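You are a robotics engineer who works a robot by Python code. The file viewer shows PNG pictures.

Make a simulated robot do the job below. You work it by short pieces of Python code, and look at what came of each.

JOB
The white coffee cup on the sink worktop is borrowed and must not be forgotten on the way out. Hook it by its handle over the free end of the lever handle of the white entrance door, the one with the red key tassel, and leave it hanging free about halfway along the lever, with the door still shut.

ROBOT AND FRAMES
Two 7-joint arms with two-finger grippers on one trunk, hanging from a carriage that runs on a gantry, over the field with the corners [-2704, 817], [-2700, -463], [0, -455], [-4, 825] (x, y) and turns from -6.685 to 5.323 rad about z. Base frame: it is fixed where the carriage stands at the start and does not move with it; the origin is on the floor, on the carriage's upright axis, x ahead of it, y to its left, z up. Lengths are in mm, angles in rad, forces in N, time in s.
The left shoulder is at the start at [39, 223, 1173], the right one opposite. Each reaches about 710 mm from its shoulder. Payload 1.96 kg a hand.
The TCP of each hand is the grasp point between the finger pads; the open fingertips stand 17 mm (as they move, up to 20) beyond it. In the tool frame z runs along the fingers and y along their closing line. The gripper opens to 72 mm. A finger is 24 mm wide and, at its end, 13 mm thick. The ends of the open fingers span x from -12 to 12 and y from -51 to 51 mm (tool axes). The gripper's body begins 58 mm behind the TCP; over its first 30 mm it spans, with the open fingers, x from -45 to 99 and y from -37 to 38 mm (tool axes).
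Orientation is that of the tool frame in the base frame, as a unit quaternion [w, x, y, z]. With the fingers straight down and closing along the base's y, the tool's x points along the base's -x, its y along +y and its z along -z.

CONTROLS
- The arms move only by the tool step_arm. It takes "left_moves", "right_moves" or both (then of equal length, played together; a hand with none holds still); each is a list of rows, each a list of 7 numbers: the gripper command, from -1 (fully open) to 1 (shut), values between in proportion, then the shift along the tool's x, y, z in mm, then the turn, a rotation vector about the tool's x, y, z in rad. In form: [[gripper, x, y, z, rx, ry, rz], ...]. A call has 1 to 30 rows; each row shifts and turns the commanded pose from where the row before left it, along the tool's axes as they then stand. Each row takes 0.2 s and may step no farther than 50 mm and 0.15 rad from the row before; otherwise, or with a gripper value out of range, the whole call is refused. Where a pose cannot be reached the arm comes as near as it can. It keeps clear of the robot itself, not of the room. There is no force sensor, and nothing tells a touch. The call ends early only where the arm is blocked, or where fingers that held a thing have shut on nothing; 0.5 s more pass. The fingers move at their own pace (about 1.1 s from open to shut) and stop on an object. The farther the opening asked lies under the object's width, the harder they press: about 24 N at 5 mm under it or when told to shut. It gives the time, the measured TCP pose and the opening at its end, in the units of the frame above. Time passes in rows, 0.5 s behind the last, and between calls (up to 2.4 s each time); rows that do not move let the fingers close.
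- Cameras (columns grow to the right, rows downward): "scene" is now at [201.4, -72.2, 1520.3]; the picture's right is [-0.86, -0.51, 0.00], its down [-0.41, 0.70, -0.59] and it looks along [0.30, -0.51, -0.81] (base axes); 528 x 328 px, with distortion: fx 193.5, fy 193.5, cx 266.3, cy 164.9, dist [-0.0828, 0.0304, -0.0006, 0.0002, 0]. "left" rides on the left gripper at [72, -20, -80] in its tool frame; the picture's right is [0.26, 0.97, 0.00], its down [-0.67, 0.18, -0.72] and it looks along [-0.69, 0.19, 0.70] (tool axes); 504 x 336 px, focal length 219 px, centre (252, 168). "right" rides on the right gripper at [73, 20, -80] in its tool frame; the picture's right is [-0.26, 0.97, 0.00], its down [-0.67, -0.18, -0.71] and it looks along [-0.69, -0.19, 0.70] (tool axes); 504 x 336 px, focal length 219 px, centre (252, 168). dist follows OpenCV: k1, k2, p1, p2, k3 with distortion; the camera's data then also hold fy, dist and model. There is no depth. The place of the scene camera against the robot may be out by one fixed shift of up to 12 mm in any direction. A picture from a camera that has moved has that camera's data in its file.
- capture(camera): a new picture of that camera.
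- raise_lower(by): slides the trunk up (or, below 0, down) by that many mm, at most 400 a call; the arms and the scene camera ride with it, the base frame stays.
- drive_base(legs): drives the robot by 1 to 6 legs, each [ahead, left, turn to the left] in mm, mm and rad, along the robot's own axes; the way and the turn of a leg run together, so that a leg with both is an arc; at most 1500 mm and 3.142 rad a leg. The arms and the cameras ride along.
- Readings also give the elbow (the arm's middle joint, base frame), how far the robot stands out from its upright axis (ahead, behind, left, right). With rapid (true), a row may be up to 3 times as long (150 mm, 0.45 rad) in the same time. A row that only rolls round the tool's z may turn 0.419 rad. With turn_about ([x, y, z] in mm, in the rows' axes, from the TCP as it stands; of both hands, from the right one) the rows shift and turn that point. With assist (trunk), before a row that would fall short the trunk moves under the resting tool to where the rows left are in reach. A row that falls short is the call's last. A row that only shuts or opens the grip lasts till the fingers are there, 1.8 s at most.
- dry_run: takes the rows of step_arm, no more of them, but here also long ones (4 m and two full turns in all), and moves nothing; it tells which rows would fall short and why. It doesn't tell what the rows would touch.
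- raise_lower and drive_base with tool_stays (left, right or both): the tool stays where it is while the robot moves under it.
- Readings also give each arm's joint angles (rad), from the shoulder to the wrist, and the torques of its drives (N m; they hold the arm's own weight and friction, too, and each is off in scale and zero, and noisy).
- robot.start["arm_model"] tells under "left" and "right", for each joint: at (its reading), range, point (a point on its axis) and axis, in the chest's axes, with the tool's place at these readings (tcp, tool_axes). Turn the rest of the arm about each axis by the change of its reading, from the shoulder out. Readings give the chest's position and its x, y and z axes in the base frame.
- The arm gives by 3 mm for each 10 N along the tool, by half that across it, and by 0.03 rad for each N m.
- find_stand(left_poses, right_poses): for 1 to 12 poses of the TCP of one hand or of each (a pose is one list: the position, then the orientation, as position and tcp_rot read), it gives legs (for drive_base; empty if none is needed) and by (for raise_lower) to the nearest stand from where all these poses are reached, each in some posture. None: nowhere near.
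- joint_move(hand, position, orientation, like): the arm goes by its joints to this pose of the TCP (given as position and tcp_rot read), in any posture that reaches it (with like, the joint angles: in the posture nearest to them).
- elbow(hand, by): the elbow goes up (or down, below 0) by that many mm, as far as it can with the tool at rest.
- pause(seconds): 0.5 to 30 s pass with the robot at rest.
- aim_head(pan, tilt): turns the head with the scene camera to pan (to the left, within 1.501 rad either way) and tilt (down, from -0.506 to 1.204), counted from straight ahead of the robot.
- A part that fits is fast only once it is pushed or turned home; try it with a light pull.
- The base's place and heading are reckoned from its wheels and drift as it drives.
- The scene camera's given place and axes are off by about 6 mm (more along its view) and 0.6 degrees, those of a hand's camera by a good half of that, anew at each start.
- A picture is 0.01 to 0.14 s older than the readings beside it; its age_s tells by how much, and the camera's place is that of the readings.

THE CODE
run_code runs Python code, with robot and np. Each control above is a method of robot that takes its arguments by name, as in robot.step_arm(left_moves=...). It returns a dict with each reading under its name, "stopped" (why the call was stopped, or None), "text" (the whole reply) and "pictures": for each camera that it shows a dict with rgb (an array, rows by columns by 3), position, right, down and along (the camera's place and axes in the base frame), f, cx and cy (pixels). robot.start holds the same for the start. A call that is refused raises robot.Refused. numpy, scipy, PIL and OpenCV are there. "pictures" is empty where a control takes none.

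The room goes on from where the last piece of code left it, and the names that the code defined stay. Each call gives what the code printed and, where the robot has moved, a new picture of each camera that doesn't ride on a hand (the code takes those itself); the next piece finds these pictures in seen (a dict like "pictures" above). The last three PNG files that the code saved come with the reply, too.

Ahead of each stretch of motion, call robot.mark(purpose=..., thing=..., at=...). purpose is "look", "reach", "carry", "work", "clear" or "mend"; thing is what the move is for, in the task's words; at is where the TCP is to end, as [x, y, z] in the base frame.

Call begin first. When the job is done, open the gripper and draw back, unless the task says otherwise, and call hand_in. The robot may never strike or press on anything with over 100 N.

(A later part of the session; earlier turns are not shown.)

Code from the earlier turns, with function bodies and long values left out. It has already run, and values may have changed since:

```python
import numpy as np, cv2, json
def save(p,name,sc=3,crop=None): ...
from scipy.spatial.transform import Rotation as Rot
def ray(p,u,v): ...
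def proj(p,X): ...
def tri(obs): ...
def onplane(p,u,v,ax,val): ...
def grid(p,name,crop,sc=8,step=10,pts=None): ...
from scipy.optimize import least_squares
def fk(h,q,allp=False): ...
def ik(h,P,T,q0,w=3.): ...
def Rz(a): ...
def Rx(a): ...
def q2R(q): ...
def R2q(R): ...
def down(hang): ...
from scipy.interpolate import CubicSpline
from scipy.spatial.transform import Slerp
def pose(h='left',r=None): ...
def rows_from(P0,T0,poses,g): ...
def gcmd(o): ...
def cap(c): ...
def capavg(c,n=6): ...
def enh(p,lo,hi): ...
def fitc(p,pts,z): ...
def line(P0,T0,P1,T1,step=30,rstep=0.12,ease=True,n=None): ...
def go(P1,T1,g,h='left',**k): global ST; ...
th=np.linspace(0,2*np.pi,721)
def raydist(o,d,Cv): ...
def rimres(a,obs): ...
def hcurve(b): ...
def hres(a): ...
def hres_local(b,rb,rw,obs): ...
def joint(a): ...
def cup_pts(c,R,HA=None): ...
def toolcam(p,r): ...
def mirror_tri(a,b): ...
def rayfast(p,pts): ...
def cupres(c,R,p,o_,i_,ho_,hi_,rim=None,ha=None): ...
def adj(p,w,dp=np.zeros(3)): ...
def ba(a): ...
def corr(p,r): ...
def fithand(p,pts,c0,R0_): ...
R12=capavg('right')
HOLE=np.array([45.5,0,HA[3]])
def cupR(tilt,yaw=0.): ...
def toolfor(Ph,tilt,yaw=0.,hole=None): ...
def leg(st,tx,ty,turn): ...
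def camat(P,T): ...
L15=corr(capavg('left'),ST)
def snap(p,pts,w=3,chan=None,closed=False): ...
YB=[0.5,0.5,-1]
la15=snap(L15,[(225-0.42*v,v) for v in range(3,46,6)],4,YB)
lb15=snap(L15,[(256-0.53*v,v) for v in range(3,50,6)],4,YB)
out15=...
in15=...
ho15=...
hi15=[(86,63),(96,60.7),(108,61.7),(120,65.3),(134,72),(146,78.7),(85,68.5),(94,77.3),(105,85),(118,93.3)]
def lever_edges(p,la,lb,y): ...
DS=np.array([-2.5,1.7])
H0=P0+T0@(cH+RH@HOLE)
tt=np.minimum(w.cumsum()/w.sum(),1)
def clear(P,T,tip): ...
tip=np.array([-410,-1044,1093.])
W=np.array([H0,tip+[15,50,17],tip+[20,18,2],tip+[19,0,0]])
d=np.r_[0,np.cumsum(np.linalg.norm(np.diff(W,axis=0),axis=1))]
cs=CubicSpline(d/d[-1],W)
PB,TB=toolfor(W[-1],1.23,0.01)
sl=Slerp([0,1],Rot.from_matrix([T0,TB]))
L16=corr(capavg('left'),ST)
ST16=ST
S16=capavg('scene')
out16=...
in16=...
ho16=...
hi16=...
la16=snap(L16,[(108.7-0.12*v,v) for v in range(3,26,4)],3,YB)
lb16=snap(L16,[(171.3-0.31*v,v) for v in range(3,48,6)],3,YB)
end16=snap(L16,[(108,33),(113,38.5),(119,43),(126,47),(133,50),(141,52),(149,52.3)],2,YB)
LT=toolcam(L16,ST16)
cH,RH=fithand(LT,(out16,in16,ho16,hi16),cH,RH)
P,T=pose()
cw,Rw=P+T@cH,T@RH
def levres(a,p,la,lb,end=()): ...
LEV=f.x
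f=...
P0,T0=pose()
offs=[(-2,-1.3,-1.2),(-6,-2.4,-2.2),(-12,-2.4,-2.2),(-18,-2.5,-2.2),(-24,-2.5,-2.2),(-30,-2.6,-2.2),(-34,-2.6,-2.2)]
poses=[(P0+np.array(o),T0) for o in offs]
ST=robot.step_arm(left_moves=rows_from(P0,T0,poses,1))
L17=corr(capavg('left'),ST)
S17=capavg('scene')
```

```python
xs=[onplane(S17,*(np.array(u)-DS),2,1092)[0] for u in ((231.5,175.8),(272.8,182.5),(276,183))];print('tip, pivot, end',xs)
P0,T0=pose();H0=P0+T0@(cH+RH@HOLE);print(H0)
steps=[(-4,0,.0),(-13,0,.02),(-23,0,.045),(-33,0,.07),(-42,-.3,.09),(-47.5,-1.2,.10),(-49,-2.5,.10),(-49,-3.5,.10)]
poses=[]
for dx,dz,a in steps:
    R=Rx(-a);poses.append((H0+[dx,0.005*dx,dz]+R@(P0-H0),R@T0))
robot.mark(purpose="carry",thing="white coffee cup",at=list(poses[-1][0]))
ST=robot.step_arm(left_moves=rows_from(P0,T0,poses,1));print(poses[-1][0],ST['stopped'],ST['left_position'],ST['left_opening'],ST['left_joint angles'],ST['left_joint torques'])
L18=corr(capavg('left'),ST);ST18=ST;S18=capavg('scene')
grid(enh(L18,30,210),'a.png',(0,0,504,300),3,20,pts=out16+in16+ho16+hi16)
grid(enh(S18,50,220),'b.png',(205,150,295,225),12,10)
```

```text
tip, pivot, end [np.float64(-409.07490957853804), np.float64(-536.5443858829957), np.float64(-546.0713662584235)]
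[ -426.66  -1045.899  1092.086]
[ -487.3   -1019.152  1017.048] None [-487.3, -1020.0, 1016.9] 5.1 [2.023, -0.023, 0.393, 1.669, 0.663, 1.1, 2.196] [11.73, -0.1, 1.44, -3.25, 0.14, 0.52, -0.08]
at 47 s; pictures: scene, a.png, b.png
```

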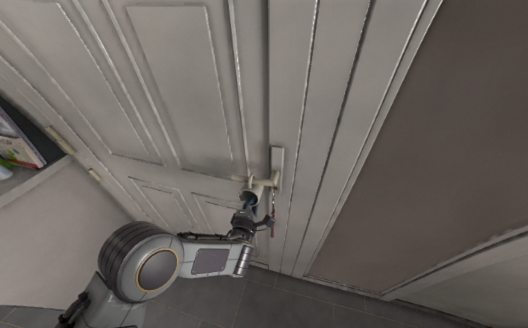

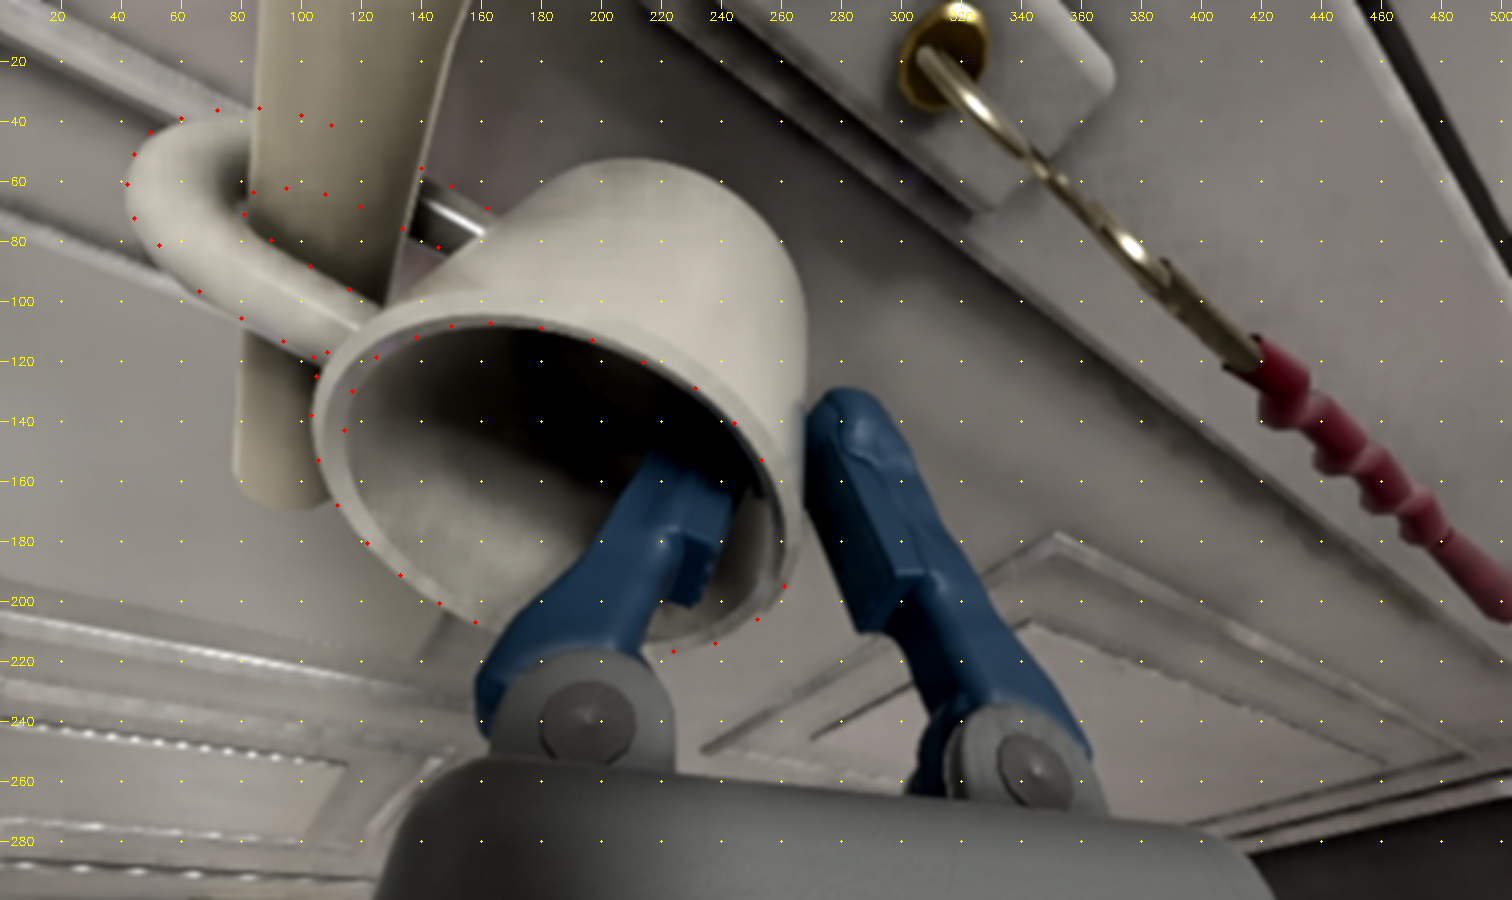

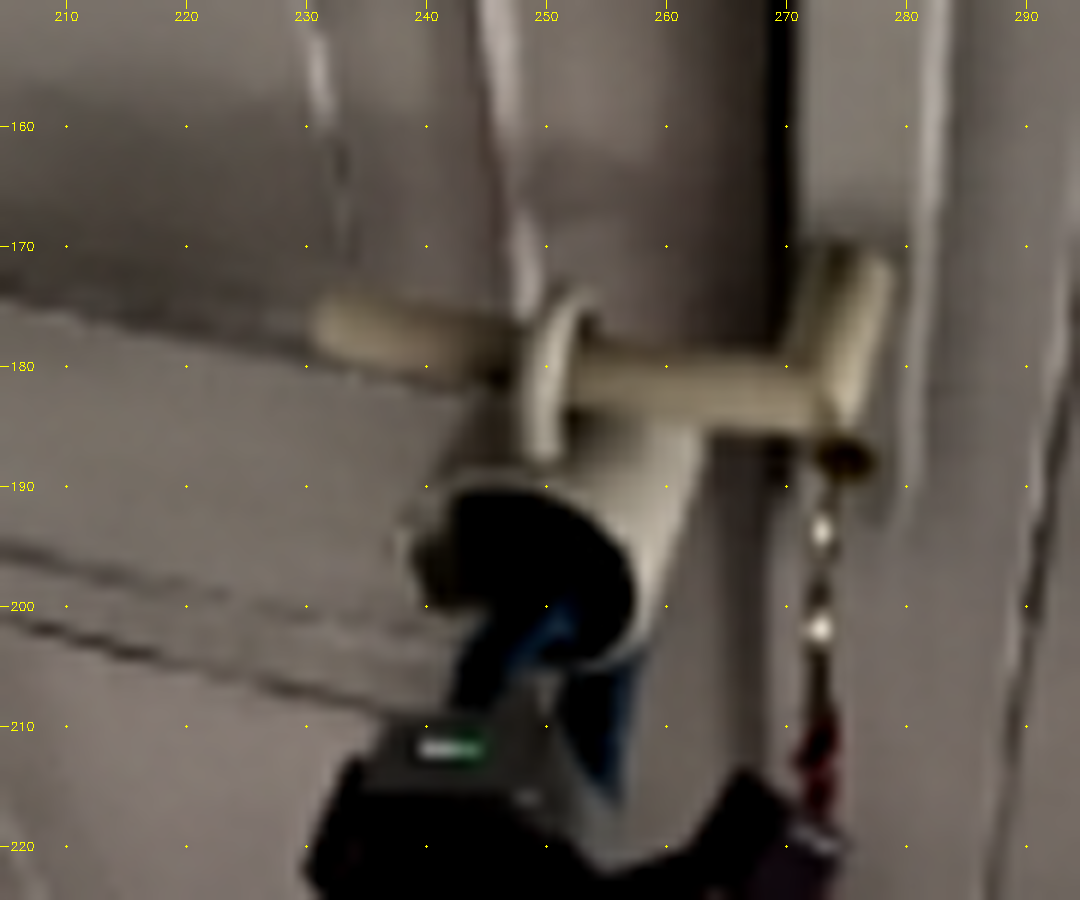

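```python
P0,T0=pose()
robot.mark(purpose="clear",thing="white coffee cup",at=[-470,-880,1050])
ST=robot.step_arm(left_moves=[[gcmd(38),0,0,0,0,0,0]]);print(ST['stopped'],ST['left_position'],ST['left_opening'],ST['left_joint torques'])
L19=corr(capavg('left'),ST);S19=capavg('scene')
grid(enh(L19,30,210),'a.png',(0,0,504,300),3,20,pts=out16+in16+ho16+hi16)
grid(enh(S19,50,220),'b.png',(205,150,295,225),12,10)
print(T0[:,2],(T0@RH)[:,2])
```

```text
None [-487.4, -1019.1, 1017.3] 38.1 [13.55, 0.66, 1.45, -3.82, 0.4, 0.85, 0.0]
[ 0.04  -0.995 -0.089] [-0.025  0.979  0.203]
at 48 s; pictures: scene, a.png, b.png
```

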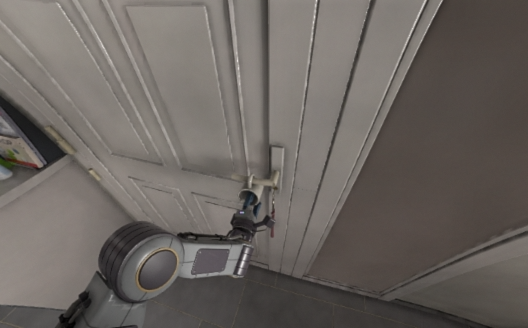

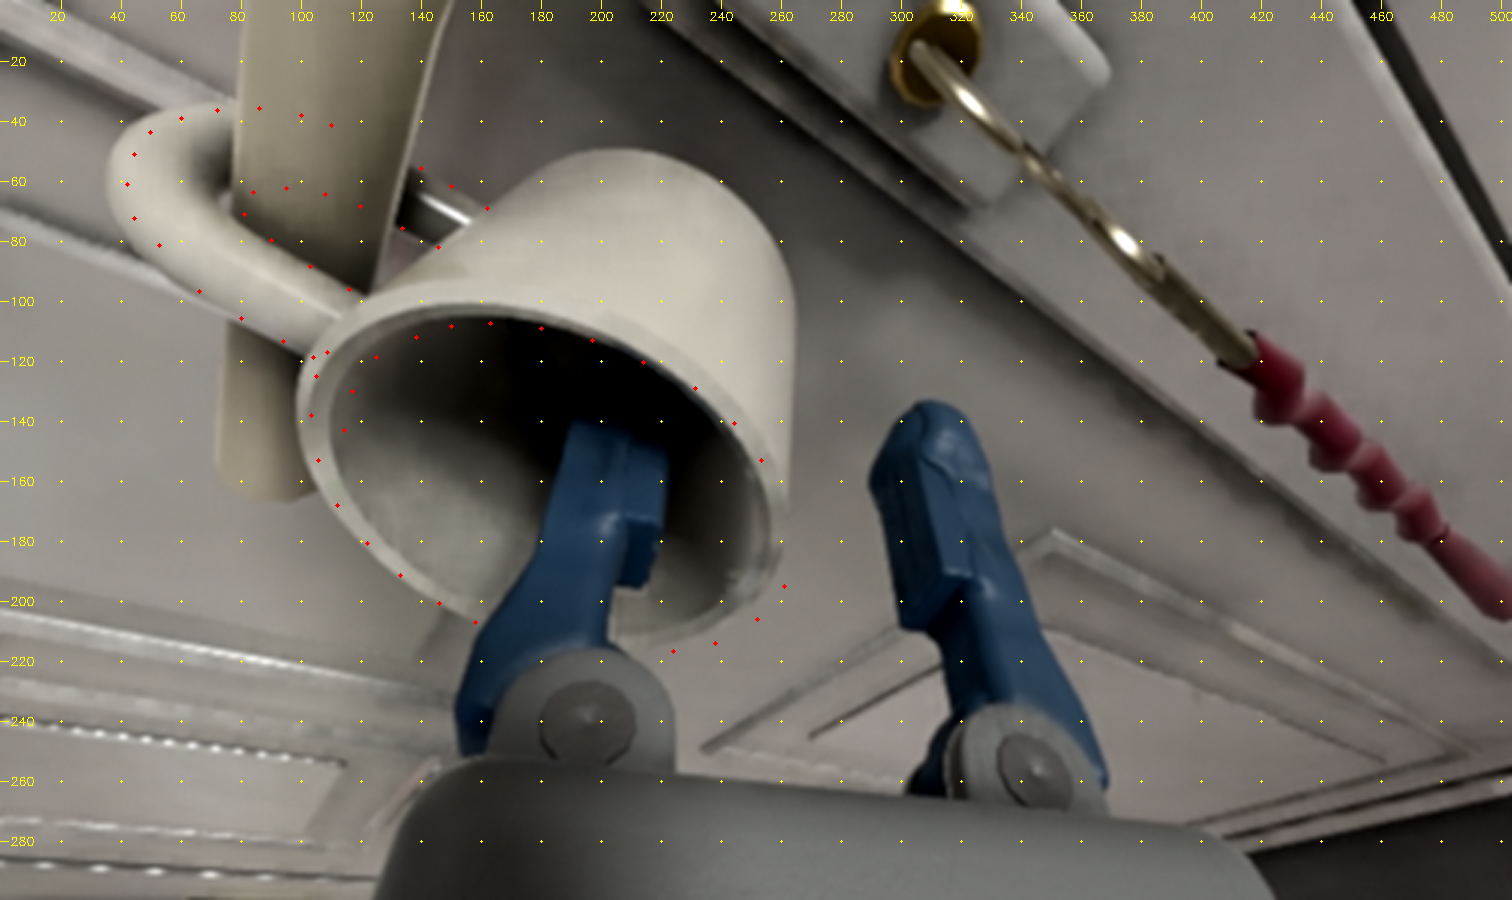

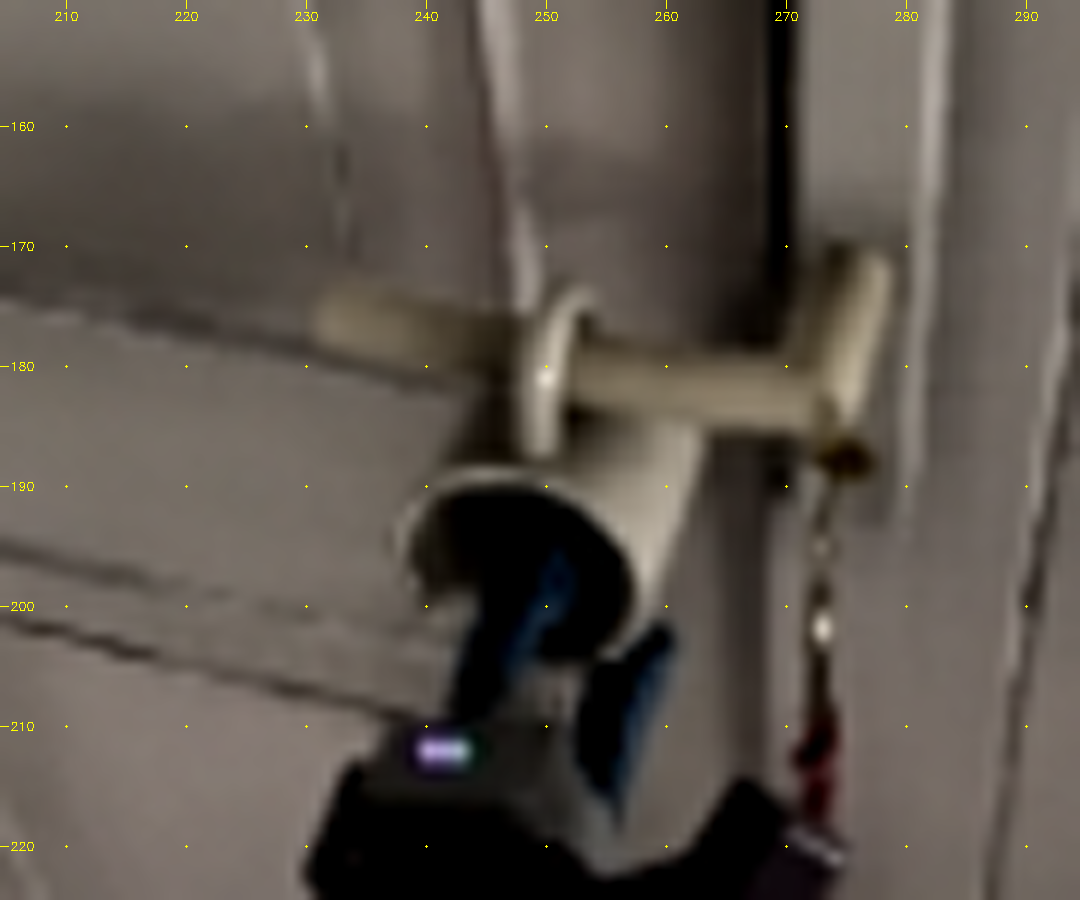

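```python
P0,T0=pose();dv=np.array([-0.02,0.982,0.185])
ds=[6,20,40,62,88,114,138,152]
poses=[(P0+dv*k+[max(0,k-62)*0.15,0,0],Rx(max(0,k-62)*0.002)@T0) for k in ds]
rows=rows_from(P0,T0,poses,[gcmd(38)]*5+[-1]*3)
d=robot.dry_run(left_moves=rows)['text'];print(d)
if 'every row' in d:
    robot.mark(purpose="clear",thing="white coffee cup",at=list(poses[-1][0]))
    ST=robot.step_arm(left_moves=rows);print(ST['stopped'],ST['left_position'],ST['left_opening'])
    A=capavg('left')
    ST=robot.pause(seconds=3)
    L20=corr(capavg('left'),ST);S20=capavg('scene')
    save(np.hstack([A['rgb'],L20['rgb']]),'a.png',2)
    grid(enh(S20,50,220),'b.png',(205,140,295,225),12,10)
    xh=onplane(S20,*(np.array([251.3,179.7])-DS),2,1092)[0];print(xh,(xh-xs[0])/(xs[1]-xs[0]),(xh-xs[0])/(xs[2]-xs[0]))
```

```text
every row is in reach
None [-478.6, -871.6, 1045.0] 71.9
-472.38951306257127 0.49670403707321964 0.4621623435997189
at 53 s; pictures: scene, b.png
```

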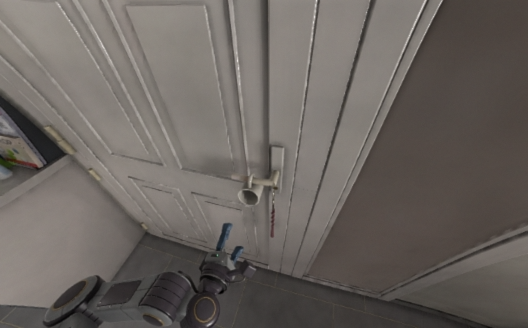

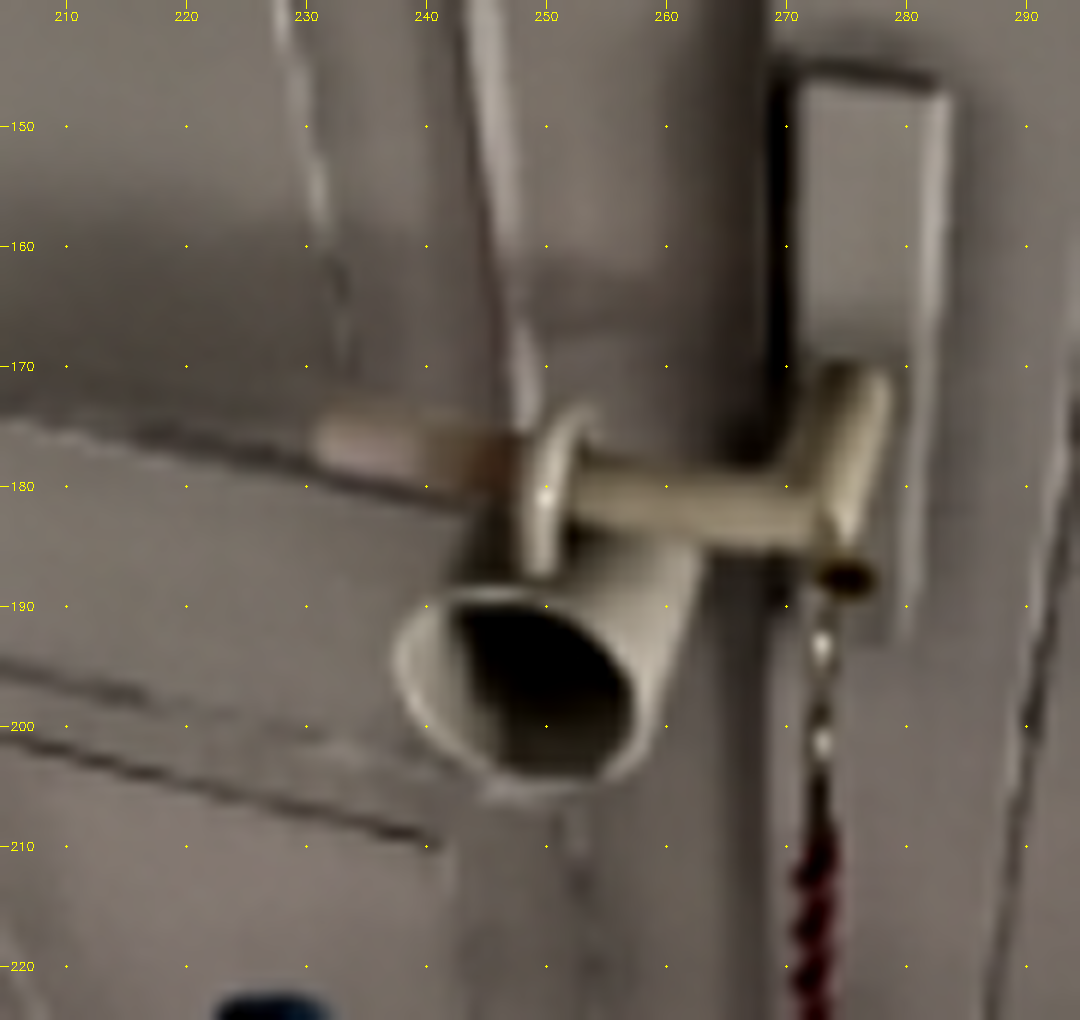

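```python
save(np.hstack([A['rgb'],L20['rgb']]),'final.png',1.5)
print(np.abs(A['rgbf']-L20['rgbf']).mean())
```

```text
0.9770919942050895
at 53 s; pictures: final.png
```

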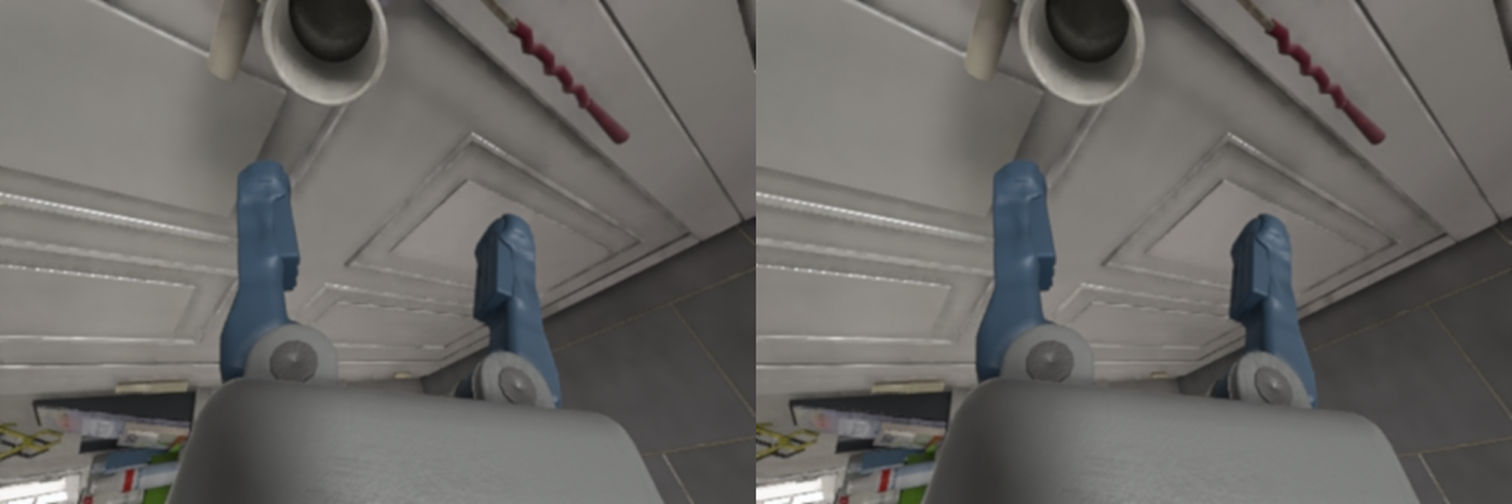

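Request:
hand_in()

```text
Handed in.
```

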